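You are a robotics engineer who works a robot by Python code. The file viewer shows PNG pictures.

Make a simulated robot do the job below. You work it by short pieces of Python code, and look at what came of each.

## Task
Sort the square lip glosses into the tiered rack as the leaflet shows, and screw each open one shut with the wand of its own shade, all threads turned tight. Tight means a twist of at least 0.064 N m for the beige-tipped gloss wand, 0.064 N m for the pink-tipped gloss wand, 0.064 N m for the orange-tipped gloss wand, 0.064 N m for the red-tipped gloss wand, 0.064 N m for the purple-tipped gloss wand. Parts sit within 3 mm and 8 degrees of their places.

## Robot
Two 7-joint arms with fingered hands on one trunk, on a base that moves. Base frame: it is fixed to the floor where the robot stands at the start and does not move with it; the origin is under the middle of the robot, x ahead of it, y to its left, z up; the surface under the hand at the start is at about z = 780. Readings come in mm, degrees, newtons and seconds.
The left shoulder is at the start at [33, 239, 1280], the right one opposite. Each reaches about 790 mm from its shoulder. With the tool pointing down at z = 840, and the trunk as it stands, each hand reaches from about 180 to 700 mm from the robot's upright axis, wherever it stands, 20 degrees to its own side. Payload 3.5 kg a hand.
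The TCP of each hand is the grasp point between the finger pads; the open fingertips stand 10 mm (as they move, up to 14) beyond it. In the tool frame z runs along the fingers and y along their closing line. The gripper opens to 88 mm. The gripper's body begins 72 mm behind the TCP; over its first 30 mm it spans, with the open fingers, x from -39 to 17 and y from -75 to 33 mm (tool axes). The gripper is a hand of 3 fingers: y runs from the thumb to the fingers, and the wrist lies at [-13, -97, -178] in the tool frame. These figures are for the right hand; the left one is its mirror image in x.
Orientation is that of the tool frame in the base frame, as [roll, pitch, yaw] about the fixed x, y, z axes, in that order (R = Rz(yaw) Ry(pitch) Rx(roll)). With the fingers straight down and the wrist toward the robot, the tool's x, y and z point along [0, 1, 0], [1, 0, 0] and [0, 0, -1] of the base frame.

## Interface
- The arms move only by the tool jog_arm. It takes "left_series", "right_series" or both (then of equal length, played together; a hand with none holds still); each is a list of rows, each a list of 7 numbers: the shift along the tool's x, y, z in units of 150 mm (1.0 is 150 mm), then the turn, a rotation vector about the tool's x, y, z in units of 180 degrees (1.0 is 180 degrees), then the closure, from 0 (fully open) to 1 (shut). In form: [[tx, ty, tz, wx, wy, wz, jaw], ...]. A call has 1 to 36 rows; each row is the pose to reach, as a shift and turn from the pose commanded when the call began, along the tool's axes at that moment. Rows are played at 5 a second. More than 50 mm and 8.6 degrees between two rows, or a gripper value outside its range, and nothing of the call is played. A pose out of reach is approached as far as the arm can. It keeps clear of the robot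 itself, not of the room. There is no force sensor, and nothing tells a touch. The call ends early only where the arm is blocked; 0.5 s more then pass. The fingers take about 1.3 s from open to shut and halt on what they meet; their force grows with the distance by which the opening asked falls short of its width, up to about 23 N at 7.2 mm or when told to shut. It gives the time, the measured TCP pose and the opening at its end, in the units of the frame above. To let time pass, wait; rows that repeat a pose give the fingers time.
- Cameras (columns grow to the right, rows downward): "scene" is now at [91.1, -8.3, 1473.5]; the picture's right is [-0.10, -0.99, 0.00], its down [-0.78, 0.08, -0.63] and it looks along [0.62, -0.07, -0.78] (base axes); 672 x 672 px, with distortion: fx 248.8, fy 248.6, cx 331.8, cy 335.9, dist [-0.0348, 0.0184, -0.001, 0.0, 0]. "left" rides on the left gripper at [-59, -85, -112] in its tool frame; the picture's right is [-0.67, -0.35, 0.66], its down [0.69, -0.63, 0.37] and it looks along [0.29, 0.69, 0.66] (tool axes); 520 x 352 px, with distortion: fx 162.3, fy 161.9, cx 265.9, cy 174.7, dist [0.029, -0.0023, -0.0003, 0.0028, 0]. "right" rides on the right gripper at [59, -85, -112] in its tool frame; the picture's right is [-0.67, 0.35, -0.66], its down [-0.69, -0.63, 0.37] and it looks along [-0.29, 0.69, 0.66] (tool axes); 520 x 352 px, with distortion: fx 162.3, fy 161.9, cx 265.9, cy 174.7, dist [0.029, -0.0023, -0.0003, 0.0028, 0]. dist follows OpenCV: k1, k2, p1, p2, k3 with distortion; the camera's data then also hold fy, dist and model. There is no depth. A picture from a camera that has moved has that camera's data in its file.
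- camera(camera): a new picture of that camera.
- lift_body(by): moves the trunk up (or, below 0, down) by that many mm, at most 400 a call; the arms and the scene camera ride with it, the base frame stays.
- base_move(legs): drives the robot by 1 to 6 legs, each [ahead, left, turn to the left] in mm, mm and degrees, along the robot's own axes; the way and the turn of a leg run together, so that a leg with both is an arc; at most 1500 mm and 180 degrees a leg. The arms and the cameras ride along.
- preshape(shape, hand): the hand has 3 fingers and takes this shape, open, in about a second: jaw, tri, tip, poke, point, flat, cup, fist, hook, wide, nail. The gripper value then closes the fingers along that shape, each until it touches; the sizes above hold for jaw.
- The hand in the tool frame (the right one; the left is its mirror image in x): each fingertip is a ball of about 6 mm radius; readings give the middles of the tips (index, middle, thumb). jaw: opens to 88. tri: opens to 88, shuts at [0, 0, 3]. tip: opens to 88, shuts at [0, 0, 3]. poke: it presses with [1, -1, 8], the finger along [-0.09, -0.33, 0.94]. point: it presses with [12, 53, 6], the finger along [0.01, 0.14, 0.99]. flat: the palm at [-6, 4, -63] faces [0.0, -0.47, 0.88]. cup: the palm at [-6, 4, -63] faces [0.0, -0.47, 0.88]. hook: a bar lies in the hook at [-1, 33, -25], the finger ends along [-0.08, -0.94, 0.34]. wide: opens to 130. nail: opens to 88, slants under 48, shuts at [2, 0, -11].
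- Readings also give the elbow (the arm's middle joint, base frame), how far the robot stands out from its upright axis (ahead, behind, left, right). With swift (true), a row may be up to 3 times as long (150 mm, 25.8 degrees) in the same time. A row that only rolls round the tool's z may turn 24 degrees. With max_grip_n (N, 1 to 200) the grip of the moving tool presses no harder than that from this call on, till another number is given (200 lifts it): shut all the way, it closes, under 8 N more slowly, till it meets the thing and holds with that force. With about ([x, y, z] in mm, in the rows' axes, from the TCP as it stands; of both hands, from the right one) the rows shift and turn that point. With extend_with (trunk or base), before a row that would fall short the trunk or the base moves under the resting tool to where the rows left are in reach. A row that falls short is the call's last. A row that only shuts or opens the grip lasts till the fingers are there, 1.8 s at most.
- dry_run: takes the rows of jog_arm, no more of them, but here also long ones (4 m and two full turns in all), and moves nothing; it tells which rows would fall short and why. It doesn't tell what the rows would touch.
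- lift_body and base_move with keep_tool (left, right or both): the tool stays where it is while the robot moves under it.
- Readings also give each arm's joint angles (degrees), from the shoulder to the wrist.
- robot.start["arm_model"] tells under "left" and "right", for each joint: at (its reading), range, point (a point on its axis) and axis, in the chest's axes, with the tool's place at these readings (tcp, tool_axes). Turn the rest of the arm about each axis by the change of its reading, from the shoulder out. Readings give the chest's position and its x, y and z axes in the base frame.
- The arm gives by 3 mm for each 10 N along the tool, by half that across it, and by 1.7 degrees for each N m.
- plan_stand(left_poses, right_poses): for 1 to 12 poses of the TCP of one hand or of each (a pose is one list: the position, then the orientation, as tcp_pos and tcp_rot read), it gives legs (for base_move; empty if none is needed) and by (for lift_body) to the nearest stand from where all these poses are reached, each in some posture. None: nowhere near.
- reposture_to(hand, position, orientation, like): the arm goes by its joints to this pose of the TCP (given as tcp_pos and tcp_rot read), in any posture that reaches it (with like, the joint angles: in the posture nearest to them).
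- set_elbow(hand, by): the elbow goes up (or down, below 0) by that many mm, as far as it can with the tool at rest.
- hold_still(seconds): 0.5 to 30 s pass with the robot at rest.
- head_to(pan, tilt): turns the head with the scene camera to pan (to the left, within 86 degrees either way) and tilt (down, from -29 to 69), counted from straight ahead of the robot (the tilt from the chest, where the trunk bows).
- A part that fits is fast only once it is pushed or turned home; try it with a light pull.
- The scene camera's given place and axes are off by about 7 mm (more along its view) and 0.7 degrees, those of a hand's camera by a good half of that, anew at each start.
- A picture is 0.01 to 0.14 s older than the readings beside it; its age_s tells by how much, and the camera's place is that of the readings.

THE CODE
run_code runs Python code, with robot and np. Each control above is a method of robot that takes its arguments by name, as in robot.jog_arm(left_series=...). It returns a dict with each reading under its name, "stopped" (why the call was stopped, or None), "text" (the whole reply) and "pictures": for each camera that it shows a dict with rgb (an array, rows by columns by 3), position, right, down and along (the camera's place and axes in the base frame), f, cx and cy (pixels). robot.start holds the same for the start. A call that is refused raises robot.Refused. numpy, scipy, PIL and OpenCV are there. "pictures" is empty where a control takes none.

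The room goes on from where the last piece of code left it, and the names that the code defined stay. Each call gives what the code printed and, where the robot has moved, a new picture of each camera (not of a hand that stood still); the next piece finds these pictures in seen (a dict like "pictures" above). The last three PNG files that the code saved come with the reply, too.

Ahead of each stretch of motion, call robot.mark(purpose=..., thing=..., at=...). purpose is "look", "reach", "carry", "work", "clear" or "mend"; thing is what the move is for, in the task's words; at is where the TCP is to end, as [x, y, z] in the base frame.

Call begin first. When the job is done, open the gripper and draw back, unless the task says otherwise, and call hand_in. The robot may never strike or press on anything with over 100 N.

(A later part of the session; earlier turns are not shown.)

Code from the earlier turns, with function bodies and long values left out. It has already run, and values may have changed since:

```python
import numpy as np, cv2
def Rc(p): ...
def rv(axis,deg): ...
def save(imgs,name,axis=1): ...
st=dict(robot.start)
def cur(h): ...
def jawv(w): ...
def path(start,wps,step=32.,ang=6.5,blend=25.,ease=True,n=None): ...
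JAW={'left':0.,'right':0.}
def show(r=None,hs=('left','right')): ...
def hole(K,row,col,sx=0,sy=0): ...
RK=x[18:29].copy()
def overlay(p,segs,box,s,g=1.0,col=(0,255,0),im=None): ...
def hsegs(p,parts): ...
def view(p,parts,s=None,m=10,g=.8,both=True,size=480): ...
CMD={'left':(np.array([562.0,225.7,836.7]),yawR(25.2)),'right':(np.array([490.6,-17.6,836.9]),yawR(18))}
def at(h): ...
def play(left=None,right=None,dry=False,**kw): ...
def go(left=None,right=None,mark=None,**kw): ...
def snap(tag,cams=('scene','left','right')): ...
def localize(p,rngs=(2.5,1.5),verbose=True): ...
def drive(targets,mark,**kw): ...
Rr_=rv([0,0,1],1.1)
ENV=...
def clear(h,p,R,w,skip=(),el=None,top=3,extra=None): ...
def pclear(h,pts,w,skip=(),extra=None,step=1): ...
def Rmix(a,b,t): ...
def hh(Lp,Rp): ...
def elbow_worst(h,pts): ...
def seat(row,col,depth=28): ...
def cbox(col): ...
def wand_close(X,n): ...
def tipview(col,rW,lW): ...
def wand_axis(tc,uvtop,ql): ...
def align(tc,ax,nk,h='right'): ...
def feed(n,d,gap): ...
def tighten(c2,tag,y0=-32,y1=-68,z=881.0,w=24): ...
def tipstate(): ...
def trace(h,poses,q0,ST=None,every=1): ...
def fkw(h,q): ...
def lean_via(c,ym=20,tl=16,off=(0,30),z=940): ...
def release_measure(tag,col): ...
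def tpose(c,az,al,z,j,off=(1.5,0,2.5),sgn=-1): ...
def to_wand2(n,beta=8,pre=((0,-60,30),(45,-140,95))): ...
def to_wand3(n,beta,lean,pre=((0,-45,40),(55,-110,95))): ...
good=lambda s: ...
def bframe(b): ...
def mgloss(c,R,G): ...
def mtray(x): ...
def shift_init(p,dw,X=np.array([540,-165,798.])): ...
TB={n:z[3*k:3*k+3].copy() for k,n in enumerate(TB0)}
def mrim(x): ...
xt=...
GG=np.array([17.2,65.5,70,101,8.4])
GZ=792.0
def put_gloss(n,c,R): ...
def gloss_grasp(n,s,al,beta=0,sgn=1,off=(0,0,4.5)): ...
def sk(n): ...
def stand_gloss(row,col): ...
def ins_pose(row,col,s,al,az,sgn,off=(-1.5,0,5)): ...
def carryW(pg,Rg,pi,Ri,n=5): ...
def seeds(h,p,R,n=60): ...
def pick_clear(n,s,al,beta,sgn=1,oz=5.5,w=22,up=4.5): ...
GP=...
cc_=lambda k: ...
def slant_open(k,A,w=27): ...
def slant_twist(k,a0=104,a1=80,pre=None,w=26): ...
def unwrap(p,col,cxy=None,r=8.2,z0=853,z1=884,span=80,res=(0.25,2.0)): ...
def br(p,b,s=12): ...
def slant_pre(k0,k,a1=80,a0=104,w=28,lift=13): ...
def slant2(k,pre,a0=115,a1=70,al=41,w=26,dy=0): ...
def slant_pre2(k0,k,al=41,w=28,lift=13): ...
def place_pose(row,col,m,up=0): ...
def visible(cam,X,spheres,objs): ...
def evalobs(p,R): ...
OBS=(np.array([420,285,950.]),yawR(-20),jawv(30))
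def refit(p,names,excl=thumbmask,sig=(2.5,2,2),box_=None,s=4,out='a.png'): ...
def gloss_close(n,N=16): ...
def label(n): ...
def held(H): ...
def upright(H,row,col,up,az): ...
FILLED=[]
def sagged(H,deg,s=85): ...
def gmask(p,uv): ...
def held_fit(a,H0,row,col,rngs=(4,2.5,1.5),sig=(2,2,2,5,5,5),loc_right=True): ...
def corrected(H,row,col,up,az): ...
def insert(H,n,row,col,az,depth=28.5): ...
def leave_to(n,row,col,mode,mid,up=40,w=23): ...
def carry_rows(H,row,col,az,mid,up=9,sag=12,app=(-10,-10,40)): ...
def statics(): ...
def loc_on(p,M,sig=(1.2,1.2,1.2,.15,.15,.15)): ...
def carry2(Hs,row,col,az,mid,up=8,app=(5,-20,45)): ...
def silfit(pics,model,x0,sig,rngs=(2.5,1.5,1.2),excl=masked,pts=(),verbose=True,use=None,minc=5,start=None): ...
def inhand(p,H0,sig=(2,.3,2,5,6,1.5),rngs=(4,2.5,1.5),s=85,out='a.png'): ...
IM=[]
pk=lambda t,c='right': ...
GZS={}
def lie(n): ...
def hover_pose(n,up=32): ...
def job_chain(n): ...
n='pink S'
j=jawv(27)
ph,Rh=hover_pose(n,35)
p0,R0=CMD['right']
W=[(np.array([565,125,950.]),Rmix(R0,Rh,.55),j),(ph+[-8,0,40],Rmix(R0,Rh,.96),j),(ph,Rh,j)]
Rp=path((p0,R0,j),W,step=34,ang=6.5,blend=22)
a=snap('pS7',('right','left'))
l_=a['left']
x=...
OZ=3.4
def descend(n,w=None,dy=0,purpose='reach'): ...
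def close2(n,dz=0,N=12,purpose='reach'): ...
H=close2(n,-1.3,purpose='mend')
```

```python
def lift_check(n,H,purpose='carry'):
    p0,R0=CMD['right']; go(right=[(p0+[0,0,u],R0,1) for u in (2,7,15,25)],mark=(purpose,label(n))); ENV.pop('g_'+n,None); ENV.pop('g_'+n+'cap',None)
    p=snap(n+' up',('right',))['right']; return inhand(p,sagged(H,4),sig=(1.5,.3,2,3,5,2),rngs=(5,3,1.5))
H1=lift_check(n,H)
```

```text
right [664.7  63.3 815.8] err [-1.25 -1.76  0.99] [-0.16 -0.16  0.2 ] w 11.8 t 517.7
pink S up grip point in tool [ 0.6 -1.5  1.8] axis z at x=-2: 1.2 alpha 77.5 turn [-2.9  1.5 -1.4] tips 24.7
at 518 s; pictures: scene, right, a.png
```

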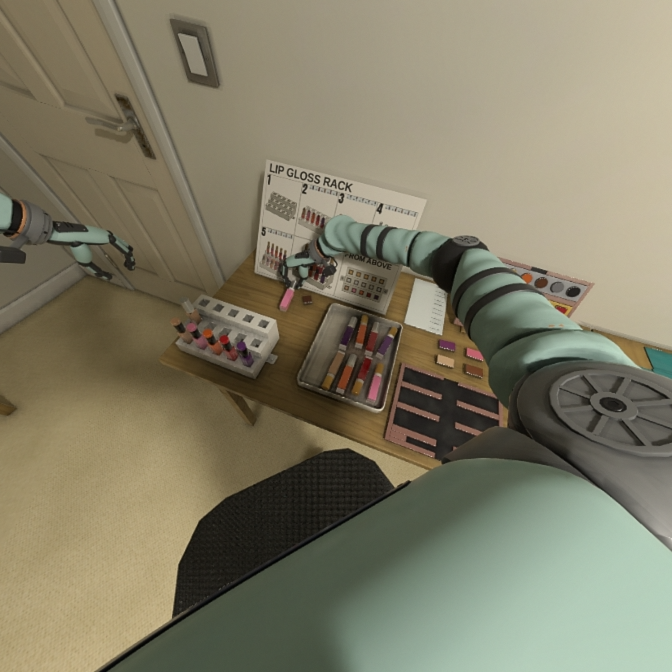

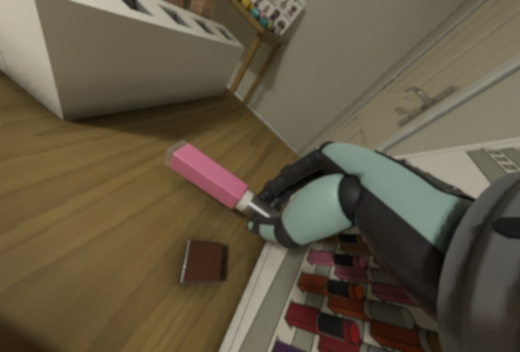

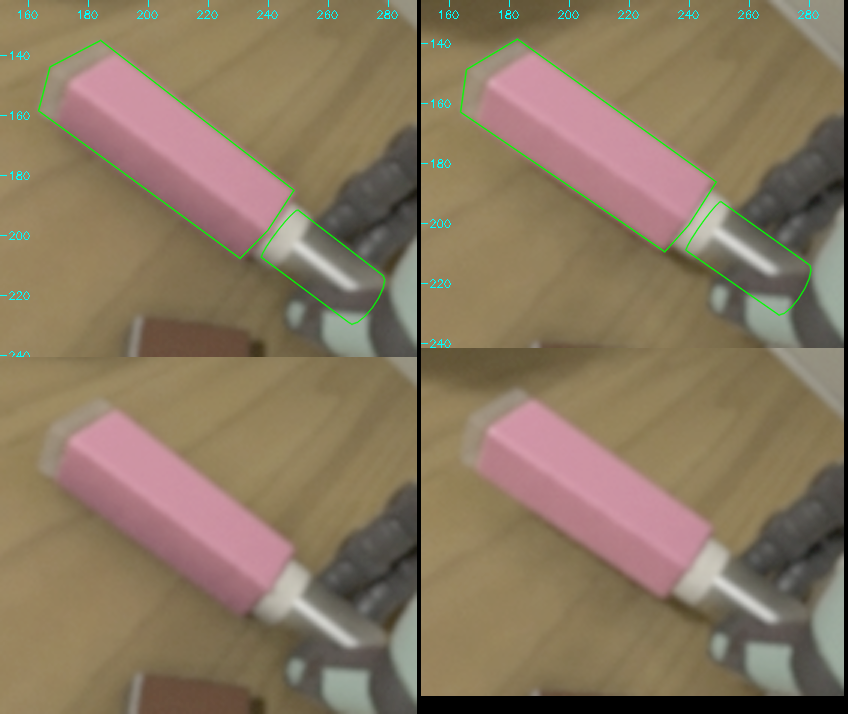

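```python
Hs=sagged(H1,2); Rp=carry2(Hs,1,1,8,[565,115,985],app=(18,-12,48))
go(right=Rp,mark=('carry',label(n))); a=snap('pS_h2',('left','right')); print(st['right_fingertips']); H2=held_fit(a,Hs,1,1,sig=(1.5,1.5,1.5,4,4,4))
```

```text
21 held (15, (10.6, 'tier2', 'held')) (119, 18) (array([ 298., -208.,  895.,  474.]), np.float64(417.0), np.float64(554.0)) True [(-2.5, 'c_beige', 'idx2'), (0.2, 'g_r10cap', 'mid0'), (4.8, 'c_orange', 'th2')]
right [441.9 170.4 932.9] err [ 0.77 -0.4   2.89] [ 0.21  0.26 -0.02] w 10.8 t 522.8
[[4.9, 10.7, 4.5], [-10.0, 11.1, 3.1], [1.3, -14.9, 2.2]]
loc left [ 0.24 -0.01  0.37 -0.07  0.   -0.12] 54 0.86
loc right [ 0.3  -0.93 -0.13  0.1   0.12 -0.02] 45 0.62
[ 0.78  0.71 -2.77 -0.38  2.73  4.66] sd [0.29 0.23 0.18 0.28 0.3  1.57] n [42, 68] rms 0.47
foot-hole [-2.89 -0.13  8.22] lean [3.  0.3] yaw 4.6 alpha 78.2
at 523 s; pictures: scene, right, a.png
```

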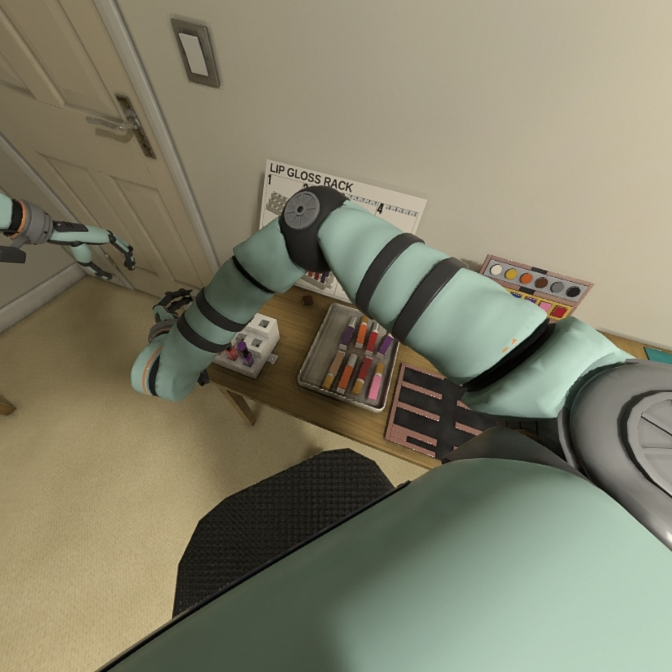

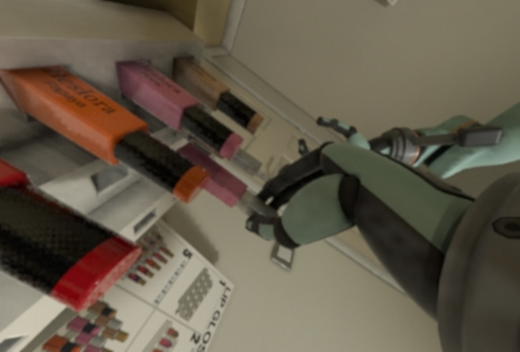

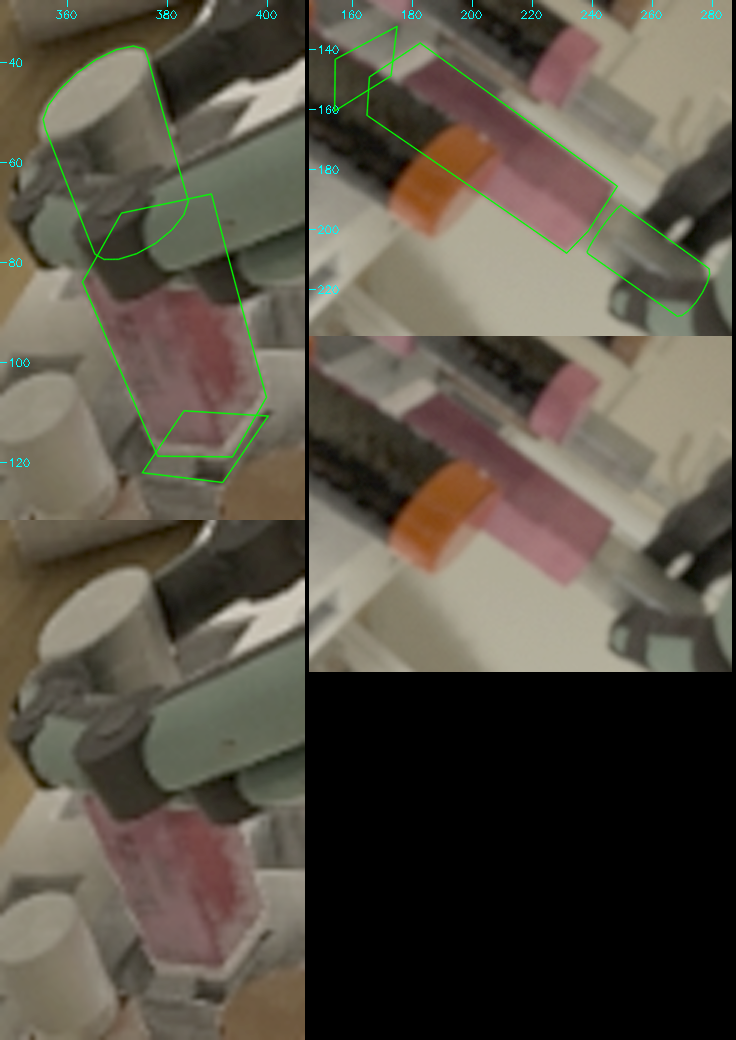

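```python
def azal(R): return np.degrees(np.arctan2(R[1,2],R[0,2])),np.degrees(np.arccos(-R[2,2]))
def insert_rows(H,row,col,az,az_end=None,al_end=None,depth=28.6,yaw0=0):
    p,R=corrected(H,row,col,0,az); g=H[0]+H[1][:,2]*85; G=p+R@g; R=rv([0,0,1],yaw0)@R; a0,l0=azal(R); rows=[]
    for u,t in ((5,0),(3,0),(0,0),(-4,0),(-8,.12),(-12,.35),(-16,.62),(-20,.85),(-24,1),(-depth+1.2,1),(-depth,1)):
        da=0 if az_end is None else (az_end-a0)*t; dl=0 if al_end is None else min(0,al_end-l0)*t; ax=np.array([-np.sin(np.radians(a0)),np.cos(np.radians(a0)),0])
        Rk=rv([0,0,1],da)@rv(ax,-dl)@R; rows.append((G+[0,0,u]-Rk@g,Rk,1))
    print('az,alpha',np.round([a0,l0],1),'->',np.round(azal(rows[-1][1]),1),'clear',pclear('right',rows,14),'open',clear('right',*rows[-1][:2],20,top=2)); return rows
for ae,le in ((8,68),(10,66),(12,66),(12,69)): rows=insert_rows(H2,1,1,8,ae,le,yaw0=2)
```

```text
az,alpha [ 1.1 78.5] -> [ 8. 68.] clear (10, (1.9, 'c_beige', 'idx1')) open [(1.0, 'c_beige', 'idx1'), (2.1, 'g_r10cap', 'mid0')]
az,alpha [ 1.1 78.5] -> [10. 66.] clear (10, (3.3, 'c_beige', 'idx1')) open [(2.3, 'c_beige', 'idx1'), (2.5, 'g_r10cap', 'mid0')]
az,alpha [ 1.1 78.5] -> [12. 66.] clear (10, (3.9, 'c_beige', 'idx1')) open [(2.7, 'c_beige', 'idx1'), (3.2, 'g_r10cap', 'mid0')]
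az,alpha [ 1.1 78.5] -> [12. 69.] clear (10, (2.6, 'c_beige', 'idx1')) open [(1.2, 'c_beige', 'idx1'), (3.9, 'g_r10cap', 'mid0')]
at 523 s; pictures: none, as the robot has not moved
```

```python
rows=insert_rows(H2,1,1,8,11,66,depth=27.5,yaw0=2); assert play(None,rows,dry=True)
go(right=rows[:4],mark=('carry',label(n))); a=snap('pS_e',('left','right')); print(st['right_fingertips']); H3=held_fit(a,H2,1,1,rngs=(2.5,1.5),sig=(1.5,1.5,2,2,2,3))
```

```text
az,alpha [ 1.1 78.5] -> [11. 66.] clear (10, (4.5, 'c_beige', 'idx1')) open [(2.8, 'g_r10cap', 'mid0'), (3.5, 'c_beige', 'idx1')]
right [441.1 170.3 920.3] err [ 1.67 -0.28  2.52] [0.01 0.05 0.05] w 10.8 t 524.0
[[4.9, 10.7, 4.5], [-10.0, 11.1, 3.1], [1.3, -14.9, 2.2]]
loc left [ 0.34 -0.14  0.33 -0.05  0.   -0.04] 62 0.78
loc right [-0.21 -0.75 -0.44 -0.02 -0.1  -0.09] 37 0.93
[-0.78 -0.1   0.52  0.07  0.09  2.19] sd [0.3  0.23 0.21 0.25 0.32 2.09] n [33, 61] rms 0.44
foot-hole [ 0.32 -0.2  -3.83] lean [-0.1  0.1] yaw 4.2 alpha 78.3
at 524 s; pictures: scene, right, a.png
```

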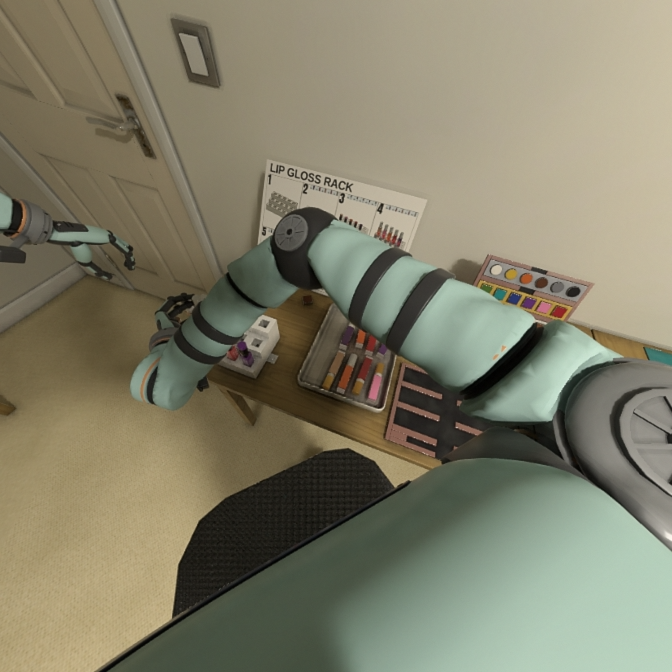

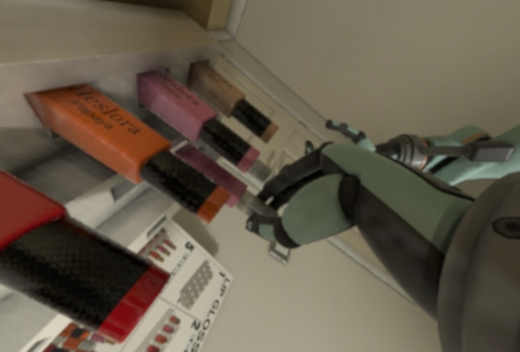

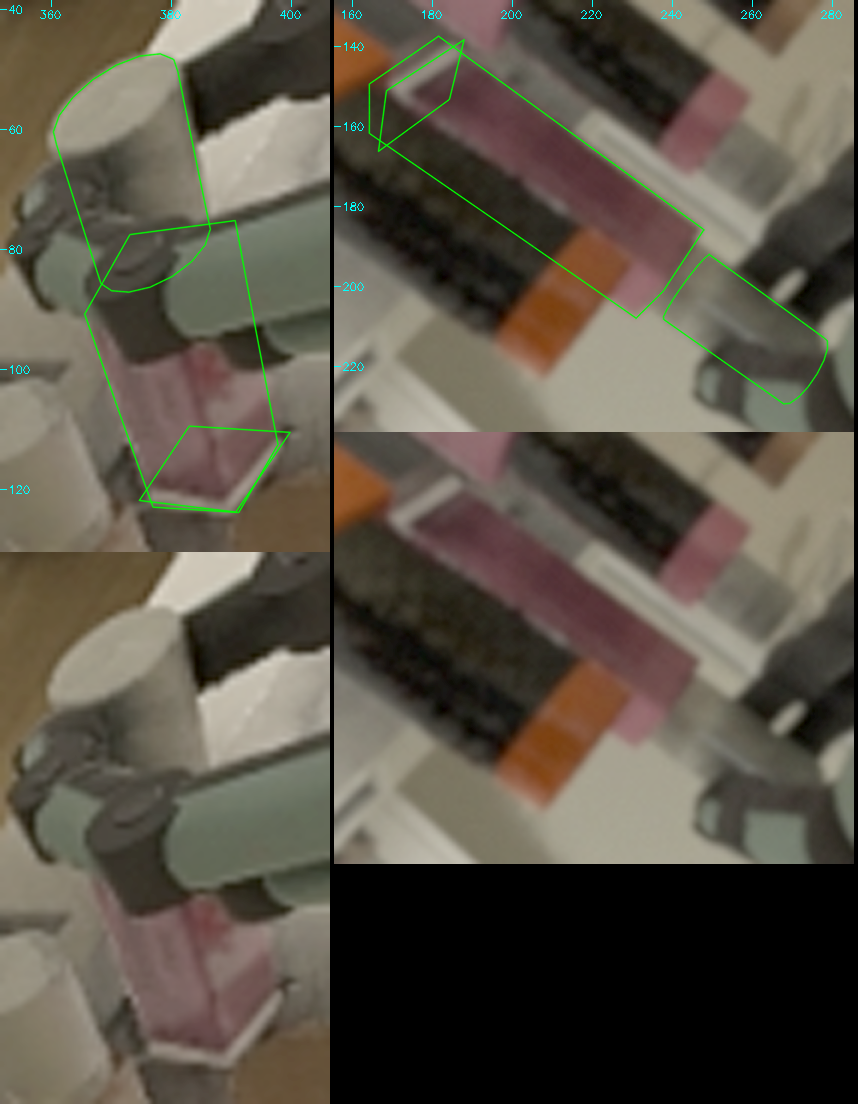

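```python
go(right=rows[4:],mark=('carry',label(n))); a=snap('pS_in',('left','right')); print(st['right_fingertips'])
def upright_H(row,col,depth=27):
    T,R=cur('right'); return R.T@(hole(RK,row,col)-[0,0,depth]-T),R.T@Rr_
H4=held_fit(a,upright_H(1,1),1,1,rngs=(3,2,1.5),sig=(2,2,3,2,2,3))
```

```text
right [439.3 170.9 896.2] err [-0.86  0.62  1.45] [ 0.23  0.15 -0.13] w 10.9 t 525.6
[[4.9, 11.3, 3.8], [-10.0, 11.1, 3.1], [-0.2, -14.0, 1.7]]
loc left [ 0.08  0.19  0.19 -0.05 -0.01 -0.  ] 76 0.72
loc right [ 0.45 -0.06 -0.7  -0.02  0.   -0.04] 31 0.65
[-0.45  1.45 -0.26 -0.33  0.98  0.3 ] sd [0.53 0.6  0.7  1.95 1.58 2.96] n [8, 1] rms 0.31
foot-hole [ -1.9    0.95 -27.24] lean [1.  0.3] yaw 0.3 alpha 66.9
at 526 s; pictures: scene, right, a.png
```

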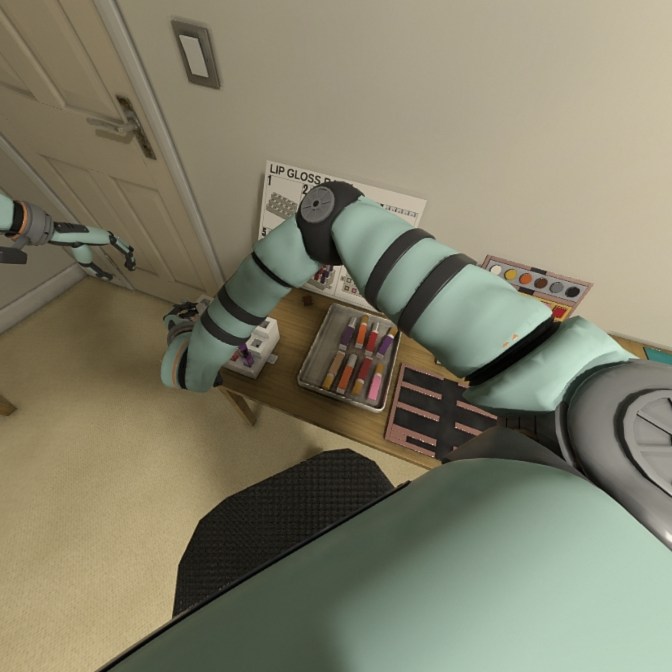

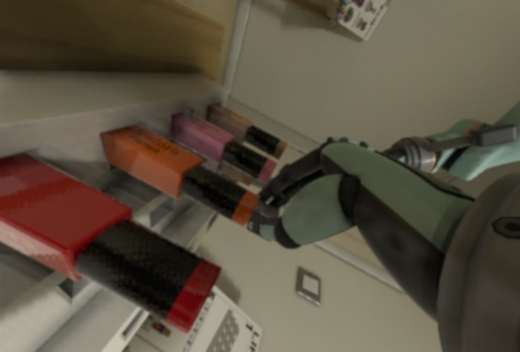

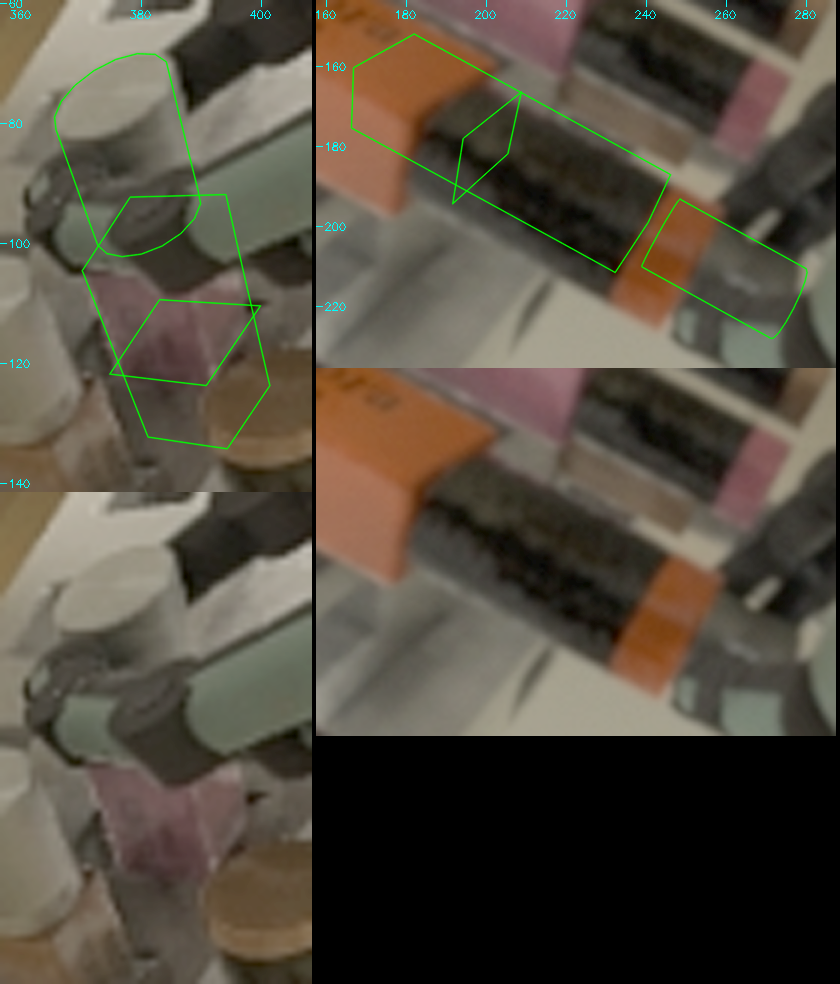

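```python
FILLED.append((1,1)); stand_gloss(1,1); p0,R0=CMD['right']; j=jawv(19.5)
Rp=[(p0,R0,j)]+path((p0,R0,j),[(p0+R0@[0,0,-6]+[0,0,18],R0,j),(p0+R0@[0,0,-12]+[0,0,48],R0,j)],step=20)
print(pclear('right',Rp,20,skip=['g_r11']),pclear('right',Rp,20)); go(right=Rp,mark=('clear',label('pink S')))
n='orange S'; ph,Rh=hover_pose(n,35); pl=CMD['left']
drive([(45,-275,26)],('reach',label(n),ph),keep_tool='left'); show()
p0,R0=CMD['right']; j=jawv(23)
W=[(np.array([510,-70,935.]),Rmix(R0,Rh,.55),j),(ph+[0,6,40],Rmix(R0,Rh,.96),j),(ph,Rh,j)]
Rp=path((p0,R0,j),W,step=34,ang=6.5,blend=22); Lp=path(at('left'),[OBS],step=12)
print(len(Rp),pclear('right',Rp,23),hh(Lp,Rp),elbow_worst('right',Rp),play(Lp,Rp+[(ph-[0,0,36],Rh,j)],dry=True))
```

```text
(0, (3.0, 'g_r10cap', 'mid0')) (0, (-0.0, 'g_r11cap', 'th0'))
right [428.9 167.1 949.4] err [-0.49 -1.08  1.77] [-0.01 -0.11 -0.07] w 19.5 t 527.8
legs [[-46.6  21.7 -19.9]] -> [47.4, -269.5, 25.6] None
left [430.9, 341.0, 951.2] [180.0, -0.1, 72.8] w 30.1 q [81.6, 74.4, -80.0, 65.7, 142.8, -60.0, -30.4] el [77.8, 265.6, 1176.6]
right [505.4, 17.7, 949.7] [-179.3, 66.2, 171.9] w 19.5 q [110.4, 14.8, -107.7, 97.7, 56.7, -100.1, 81.7] el [446.2, -260.8, 1199.3]
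t 531.3 chest [58.3, -263.0, 1144.9] base [47.4, -269.5, 25.6] stopped None
18 (17, (21.4, 'g_beige G', 'mid0')) (245, 2) (array([ 331., -402.,  874.,  435.]), np.float64(381.0), np.float64(438.0)) True
at 531 s; pictures: scene, right
```

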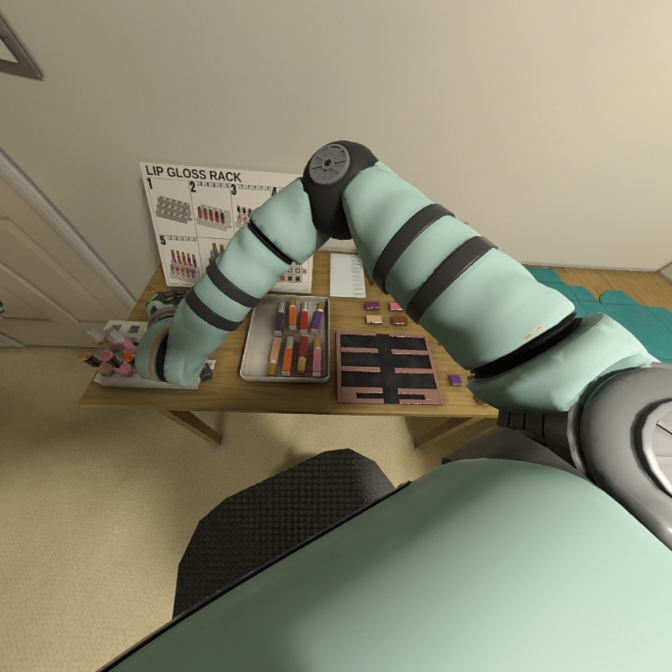

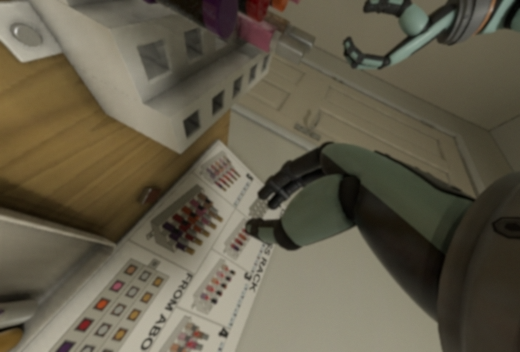

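```python
go(Lp,Rp,mark=('reach',label(n),ph)); a=snap('oS'); show(hs=('right',)); F_=refit(a['right'],['orange S','beige G','red G'],sig=(2.5,2.5,2.5))
l_=a['left']; l_['boxes']=[cbox(k) for k in range(5)]+[(seat(*f)+[0,0,51],Rr_,np.array([10,10,51.])) for f in FILLED]; localize(l_); l_['boxes']=[]
M=[V for f in FILLED for V in mgloss(seat(*f),Rr_,GG)]; save(view(l_,M,m=20,size=600),'b.png')
```

```text
left [420.8 283.2 947.7] err [ 0.8 -1.8 -2.3] [ 0.21 -0.29 -0.1 ] w 30.1 t 536.0
right [ 515.9 -171.3  830.9] err [1.19 0.75 0.26] [ 0.02 -0.05 -0.16] w 22.3 t 536.0
right [515.9, -171.3, 830.9] [171.7, -14.8, -178.4] w 22.3 q [74.2, 62.3, -88.5, 99.2, 133.2, -30.2, -31.3] el [502.9, -538.2, 1116.9]
t 536.0 chest [58.8, -265.4, 1145.5] base [47.5, -269.5, 25.7] stopped None
orange S [-1.2 -0.8 -0.3]
beige G [0.6 1.5 0.6]
red G [ 1.   0.4 -0.4]
loc left [-0.73  0.04  0.16  0.06 -0.05  0.01] 107 0.6
at 536 s; pictures: scene, right, left, a.png, b.png
```

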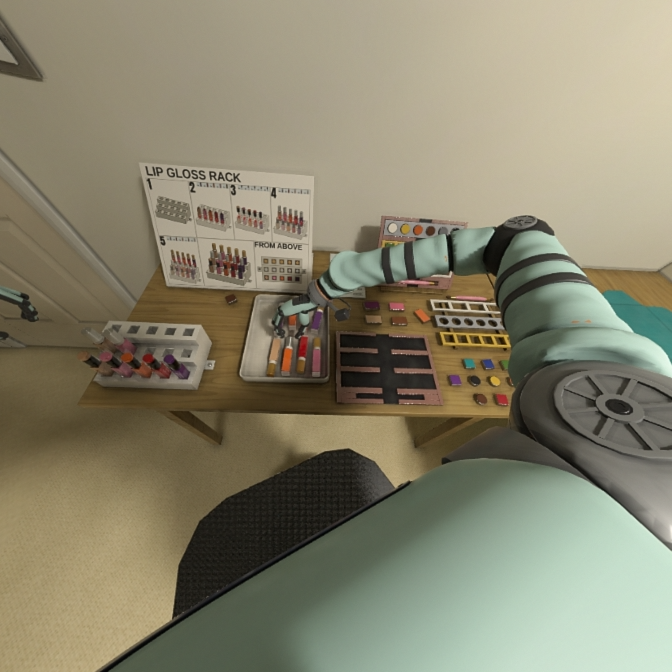

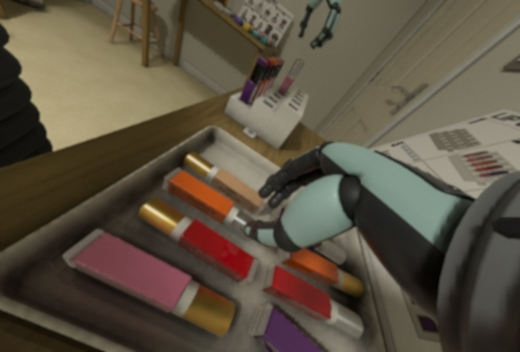

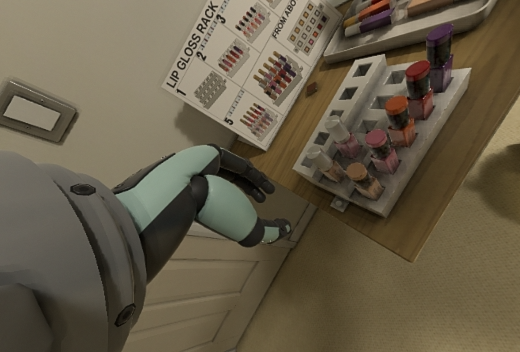

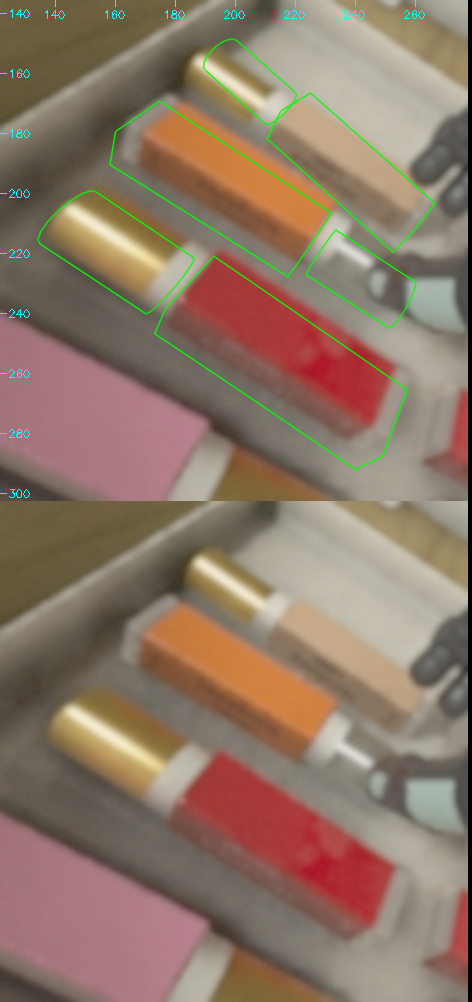

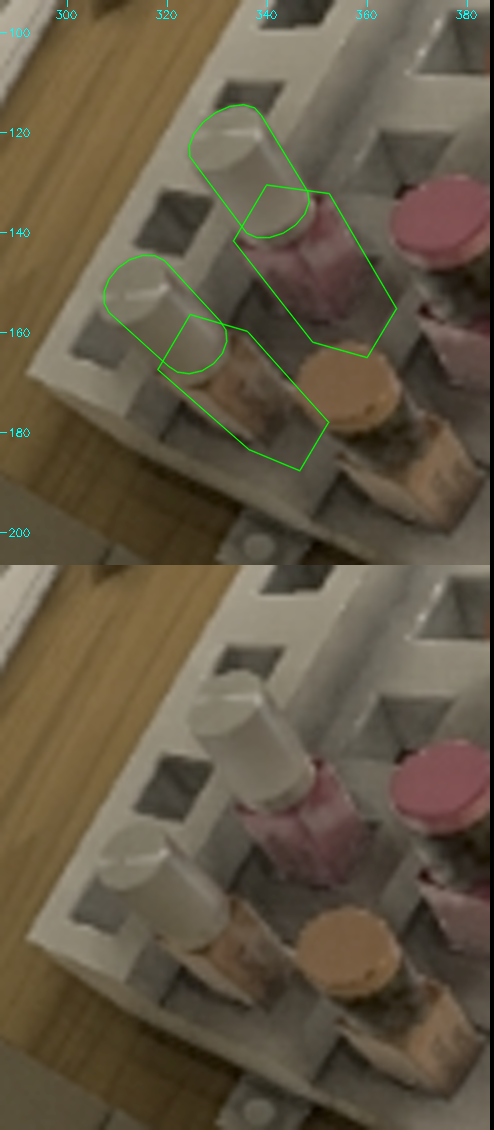

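```python
names=['orange S','beige G','red G','pink G','red S','orange G','purple S','purple G']
r_=a['right']; r_['dx']=np.zeros(6)
def fM(x): return [V for k in range(len(names)) for V in mgloss(np.r_[x[3*k:3*k+2],x[-1]],bframe(x[3*k:3*k+3]),GG)]
x0=np.r_[np.concatenate([TB[k]+[0,3.5,0] for k in names]),GZ]; x0[3:6]=[523.6,-140,174]; x0[18:21]=[540,-137,3.5]
x=silfit([r_,l_],fM,x0,np.r_[np.tile([2,2.5,2.5],len(names)),.7],excl=gmask,rngs=(3,2,1.5),verbose=False)
for k,nm in enumerate(names): print(nm,x[3*k:3*k+3].round(1),(x[3*k:3*k+3]-TB[nm]).round(1))
print(x[-1]); xr=silfit([l_],mrim,xt+[0,3,0,0,0,0,0,0],[2,3,1,.1,.1,.1,.1,.1],excl=gmask,rngs=(3,2)); 
save([overlay(r_,hsegs(r_,fM(x)),(50,130,380,352),3,.6),overlay(l_,hsegs(l_,fM(x)+mrim(xr)),(315,0,500,70),5,.7)],'a.png',axis=0)
```

```text
orange S [ 427.1 -167.6    0.5] [-1.2  3.4  0.9]
beige G [ 523.8 -136.4  178. ] [ 1.6  7.6 10. ]
red G [ 537.1 -204.7  178.3] [1.3 4.5 1. ]
pink G [ 429.6 -239.9    1.2] [0.1 3.4 0.3]
red S [ 548.8 -199.9    3.1] [-0.9  4.7  0.9]
orange G [ 560.3 -173.2    8.4] [0.2 2.1 1.8]
purple S [ 538.9 -134.3    0.6] [-0.6  2.4 -2.6]
purple G [ 553.7 -227.8   -9.2] [0.6 5.  1.3]
792.5078991230013
[ 539.08 -166.73    1.85  129.29  102.34  803.2    14.79    2.93] sd [0.39 0.34 0.22 0.1  0.1  0.1  0.1  0.1 ] n [90] rms 0.46
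at 536 s; pictures: a.png
```

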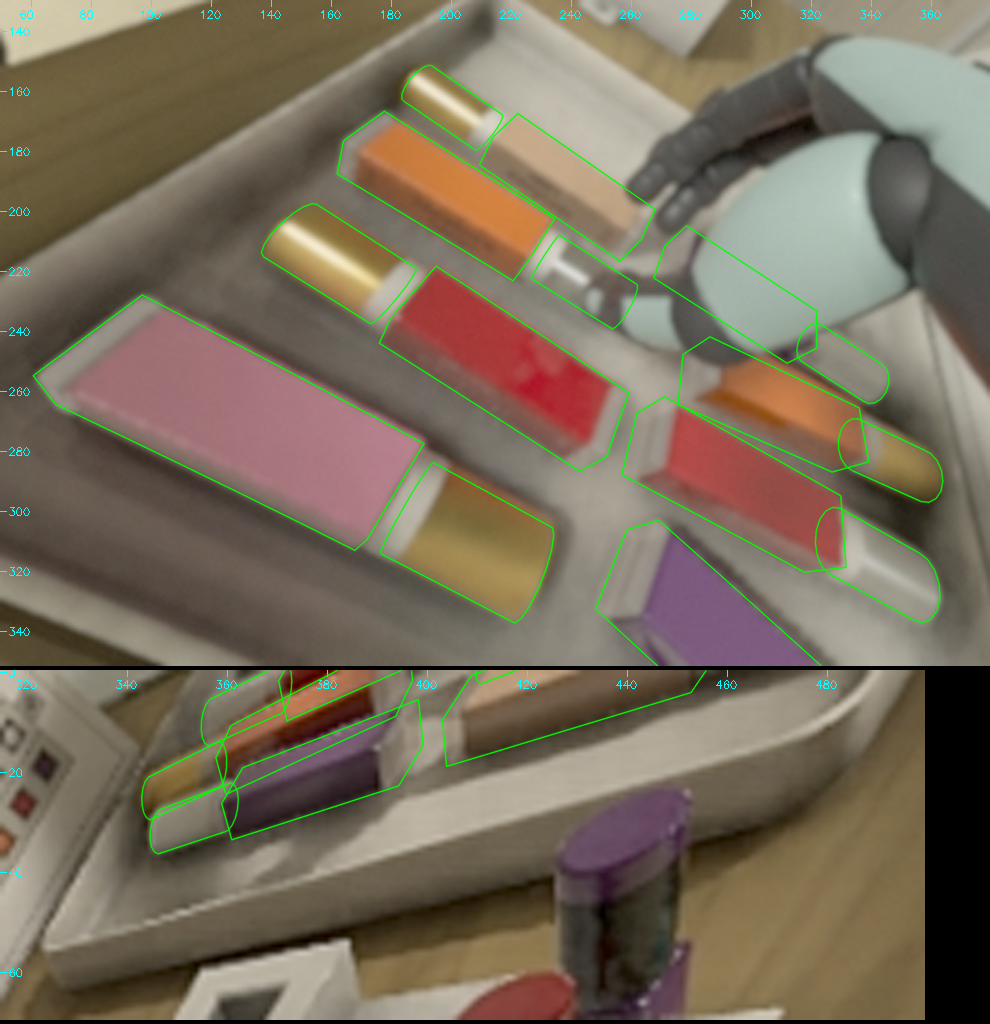

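```python
import inspect
for k,nm in enumerate(names): TB[nm]=x[3*k:3*k+3].copy()
GZ=792.5
for nm in names: put_gloss(nm,*lie(nm))
TB.pop('pink S',None); TB.pop('beige S',None)
print(ENV.keys()); print(GZS)
a=snap('hover orangeS again')
p=a['right']
M=[V for n in names for V in mgloss(*lie(n),GG)]
save([view(p,M,m=12,size=900,g=.6)],'a.png')
save([view(a['scene'],M,m=12,size=900,g=.6)],'b.png')
pg,Rg=gloss_grasp('orange S',*GP['orange S'],off=(-1.5,0,OZ)); print(pg, CMD['right'][0], cur('right')[0])
for w in (16,19,20,21,23): print(w,clear('right',pg,Rg,w,skip=['g_orange S'],top=4))
print(st['right_fingertips'])
```

```text
dict_keys(['table', 'table2', 'wall', 'leaflet', 'leafstand', 'palette', 'palstand', 'tier0', 'tier1', 'tier2', 'o_pink', 'o_pinkneck', 'o_red', 'o_redneck', 'o_purple', 'o_purpleneck', 'o_orange', 'o_orangeneck', 'o_beige', 'o_beigeneck', 'mat', 'c_orange', 'c_purple', 'c_beige', 'c_red', 'c_pink', 'trayL', 'trayR', 'trayF', 'trayB', 'trayfloor', 'g_purple S', 'g_purple Scap', 'g_orange G', 'g_orange Gcap', 'g_red S', 'g_red Scap', 'g_purple G', 'g_purple Gcap', 'g_beige G', 'g_beige Gcap', 'g_orange S', 'g_orange Scap', 'g_red G', 'g_red Gcap', 'g_pink G', 'g_pink Gcap', 'g_r10', 'g_r10cap', 'pan', 'g_r11', 'g_r11cap'])
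{'pink S': np.float64(788.6506822745307)}
[ 513.53 -167.4   796.14] [ 514.71 -172.05  830.64] [ 515.9 -171.3  830.9]
16 [(-4.5, 'g_beige G', 'mid0'), (1.6, 'g_red G', 'th0'), (2.9, 'trayfloor', 'th0'), (6.8, 'table', 'th0')]
19 [(-4.9, 'g_beige G', 'mid0'), (0.2, 'g_red G', 'th0'), (2.7, 'trayfloor', 'th0'), (6.6, 'table', 'th0')]
20 [(-5.3, 'g_beige G', 'mid0'), (-0.3, 'g_red G', 'th0'), (2.6, 'trayfloor', 'th0'), (6.5, 'table', 'th0')]
21 [(-5.8, 'g_beige G', 'mid0'), (-0.7, 'g_red G', 'th0'), (2.5, 'trayfloor', 'th0'), (6.4, 'table', 'th0')]
23 [(-6.3, 'g_beige G', 'mid0'), (-1.6, 'g_red G', 'th0'), (2.4, 'trayfloor', 'th0'), (6.3, 'table', 'th0')]
[[4.4, 18.2, 3.2], [-9.0, 17.3, 2.5], [-0.1, -18.4, 2.9]]
at 536 s; pictures: a.png, b.png
```

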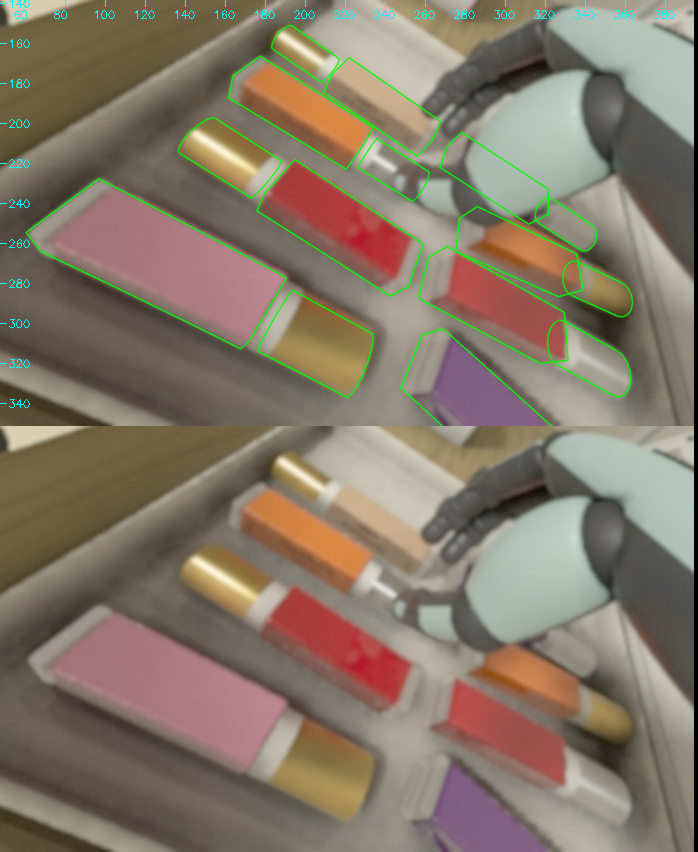

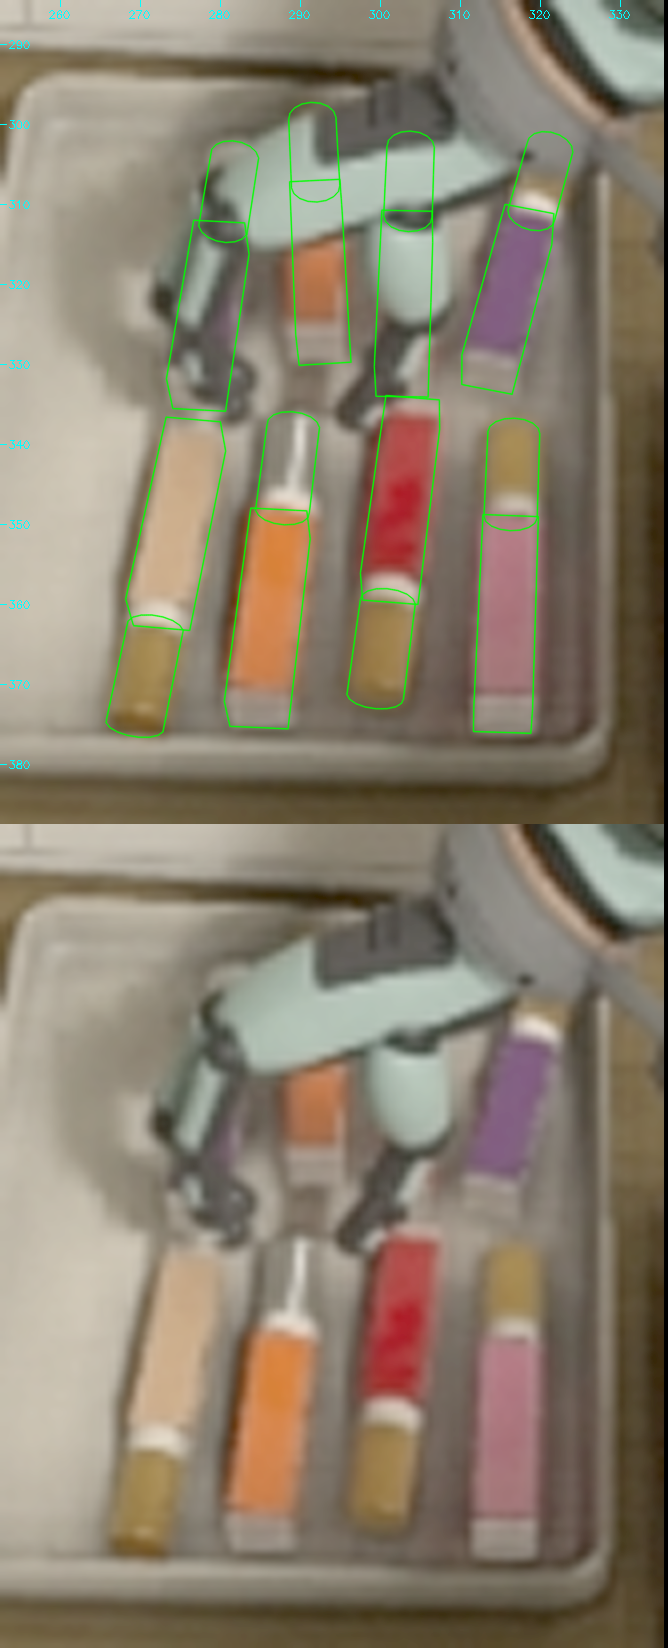

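```python
for be in (8,12,16):
  pg,Rg=gloss_grasp('orange S',87,75,be,off=(-1.5,0,OZ))
  for dz in (8,6,4):
    for w,dy in ((16,0),(16,-1),(32,0)): print(be,dz,w,dy,clear('right',pg+[0,dy,dz],Rg,w,top=4))
```

```text
8 8 16 0 [(0.2, 'g_beige G', 'mid0'), (1.7, 'g_orange Scap', 'th0'), (5.8, 'g_red G', 'th0'), (10.5, 'g_orange S', 'idx0')]
8 8 16 -1 [(0.9, 'g_beige G', 'mid0'), (1.1, 'g_orange Scap', 'mid0'), (5.0, 'g_red G', 'th0'), (10.2, 'g_orange S', 'idx0')]
8 8 32 0 [(-5.1, 'g_beige G', 'mid0'), (-1.5, 'g_red G', 'th0'), (8.6, 'g_orange Scap', 'th0'), (9.8, 'trayfloor', 'th0')]
8 6 16 0 [(-1.0, 'g_beige G', 'mid0'), (0.8, 'g_orange Scap', 'th0'), (4.8, 'g_red G', 'th0'), (8.9, 'trayfloor', 'th0')]
8 6 16 -1 [(-0.1, 'g_beige G', 'mid0'), (0.2, 'g_orange Scap', 'mid0'), (3.9, 'g_red G', 'th0'), (8.9, 'trayfloor', 'th0')]
8 6 32 0 [(-6.1, 'g_beige G', 'mid0'), (-2.5, 'g_red G', 'th0'), (7.8, 'trayfloor', 'th0'), (8.1, 'g_orange Scap', 'th0')]
8 4 16 0 [(-2.2, 'g_beige G', 'mid0'), (0.2, 'g_orange Scap', 'th0'), (3.7, 'g_red G', 'th0'), (6.9, 'trayfloor', 'th0')]
8 4 16 -1 [(-1.5, 'g_beige G', 'mid0'), (-0.6, 'g_orange Scap', 'mid0'), (2.8, 'g_red G', 'th0'), (6.9, 'trayfloor', 'th0')]
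8 4 32 0 [(-6.9, 'g_beige G', 'mid0'), (-3.6, 'g_red G', 'th0'), (5.8, 'trayfloor', 'th0'), (7.8, 'g_orange Scap', 'th0')]
12 8 16 0 [(1.1, 'g_beige G', 'mid0'), (1.2, 'g_orange Scap', 'th0'), (4.7, 'g_red G', 'th0'), (9.9, 'trayfloor', 'th0')]
12 8 16 -1 [(1.7, 'g_orange Scap', 'mid0'), (2.0, 'g_beige G', 'mid0'), (3.8, 'g_red G', 'th0'), (9.9, 'trayfloor', 'th0')]
12 8 32 0 [(-3.5, 'g_beige G', 'mid0'), (-2.6, 'g_red G', 'th0'), (8.1, 'g_orange Scap', 'th0'), (8.2, 'trayfloor', 'th0')]
12 6 16 0 [(-0.0, 'g_beige G', 'mid0'), (0.5, 'g_orange Scap', 'th0'), (3.5, 'g_red G', 'th0'), (7.9, 'trayfloor', 'th0')]
12 6 16 -1 [(0.6, 'g_orange Scap', 'mid0'), (0.8, 'g_beige G', 'mid0'), (2.7, 'g_red G', 'th0'), (7.9, 'trayfloor', 'th0')]
12 6 32 0 [(-5.5, 'g_beige G', 'mid0'), (-3.8, 'g_red G', 'th0'), (6.2, 'trayfloor', 'th0'), (7.7, 'g_orange Scap', 'th0')]
12 4 16 0 [(-0.9, 'g_beige G', 'mid0'), (-0.1, 'g_orange Scap', 'th0'), (2.4, 'g_red G', 'th0'), (5.9, 'trayfloor', 'th0')]
12 4 16 -1 [(-0.3, 'g_orange Scap', 'mid0'), (-0.2, 'g_beige G', 'mid0'), (1.6, 'g_red G', 'th0'), (5.9, 'trayfloor', 'th0')]
12 4 32 0 [(-5.9, 'g_beige G', 'mid0'), (-4.5, 'g_red G', 'th0'), (4.2, 'trayfloor', 'th0'), (7.5, 'g_orange Scap', 'th0')]
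16 8 16 0 [(0.7, 'g_orange Scap', 'th0'), (1.9, 'g_beige G', 'mid0'), (3.4, 'g_red G', 'th0'), (8.9, 'trayfloor', 'th0')]
16 8 16 -1 [(1.6, 'g_orange Scap', 'th0'), (2.6, 'g_red G', 'th0'), (2.8, 'g_beige G', 'mid0'), (8.9, 'trayfloor', 'th0')]
16 8 32 0 [(-3.9, 'g_red G', 'th0'), (-2.0, 'g_beige G', 'mid0'), (6.7, 'trayfloor', 'th0'), (7.5, 'g_orange Scap', 'th0')]
16 6 16 0 [(0.0, 'g_orange Scap', 'th0'), (1.0, 'g_beige G', 'mid0'), (2.2, 'g_red G', 'th0'), (6.9, 'trayfloor', 'th0')]
16 6 16 -1 [(1.0, 'g_orange Scap', 'mid0'), (1.4, 'g_red G', 'th0'), (1.9, 'g_beige G', 'mid0'), (6.9, 'trayfloor', 'th0')]
16 6 32 0 [(-4.8, 'g_red G', 'th0'), (-4.0, 'g_beige G', 'mid0'), (4.7, 'trayfloor', 'th0'), (7.3, 'g_orange Scap', 'th0')]
16 4 16 0 [(-0.3, 'g_orange Scap', 'th0'), (-0.1, 'g_beige G', 'mid0'), (0.8, 'g_red G', 'th0'), (4.9, 'trayfloor', 'th0')]
16 4 16 -1 [(-0.0, 'g_orange Scap', 'mid0'), (0.1, 'g_red G', 'th0'), (0.8, 'g_beige G', 'mid0'), (4.9, 'trayfloor', 'th0')]
16 4 32 0 [(-6.5, 'g_red G', 'th0'), (-5.6, 'g_beige G', 'mid0'), (2.7, 'trayfloor', 'th0'), (6.6, 'table', 'th0')]
at 536 s; pictures: none, as the robot has not moved
```

```python
n='orange S'
pg,Rg=gloss_grasp(n,*GP[n],off=(-1.5,0,OZ)); T,_=cur('right'); P0,R0=CMD['right']; e=(T-P0)*.6; j=jawv(16)
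rows=[(pg-e+[0,dy,u],Rmix(R0,Rg,t),j) for u,t,dy in ((31,.4,-3),(23,.8,-1),(14,1,-.5),(9,1,-.5),(7,1,-.5))]
go(right=rows,mark=('reach',label(n),pg))
T,R=cur('right'); print((T-pg).round(1),st['right_fingertips'])
a=snap('orangeS +7',('right',)); p=a['right']
M=[V for n_ in names for V in mgloss(*lie(n_),GG)]
save([view(p,[V for n_ in ('orange S','beige G','red G') for V in mgloss(*lie(n_),GG)],m=25,size=800,g=.6)],'a.png')
```

```text
right [ 512.  -166.2  803. ] err [-0.82  2.15  0.02] [-0.08  0.05 -0.29] w 15.4 t 537.5
[-1.5  1.2  6.9] [[5.1, 14.5, 3.9], [-8.1, 13.9, 2.7], [-0.5, -14.7, 2.8]]
at 537 s; pictures: scene, right, a.png
```

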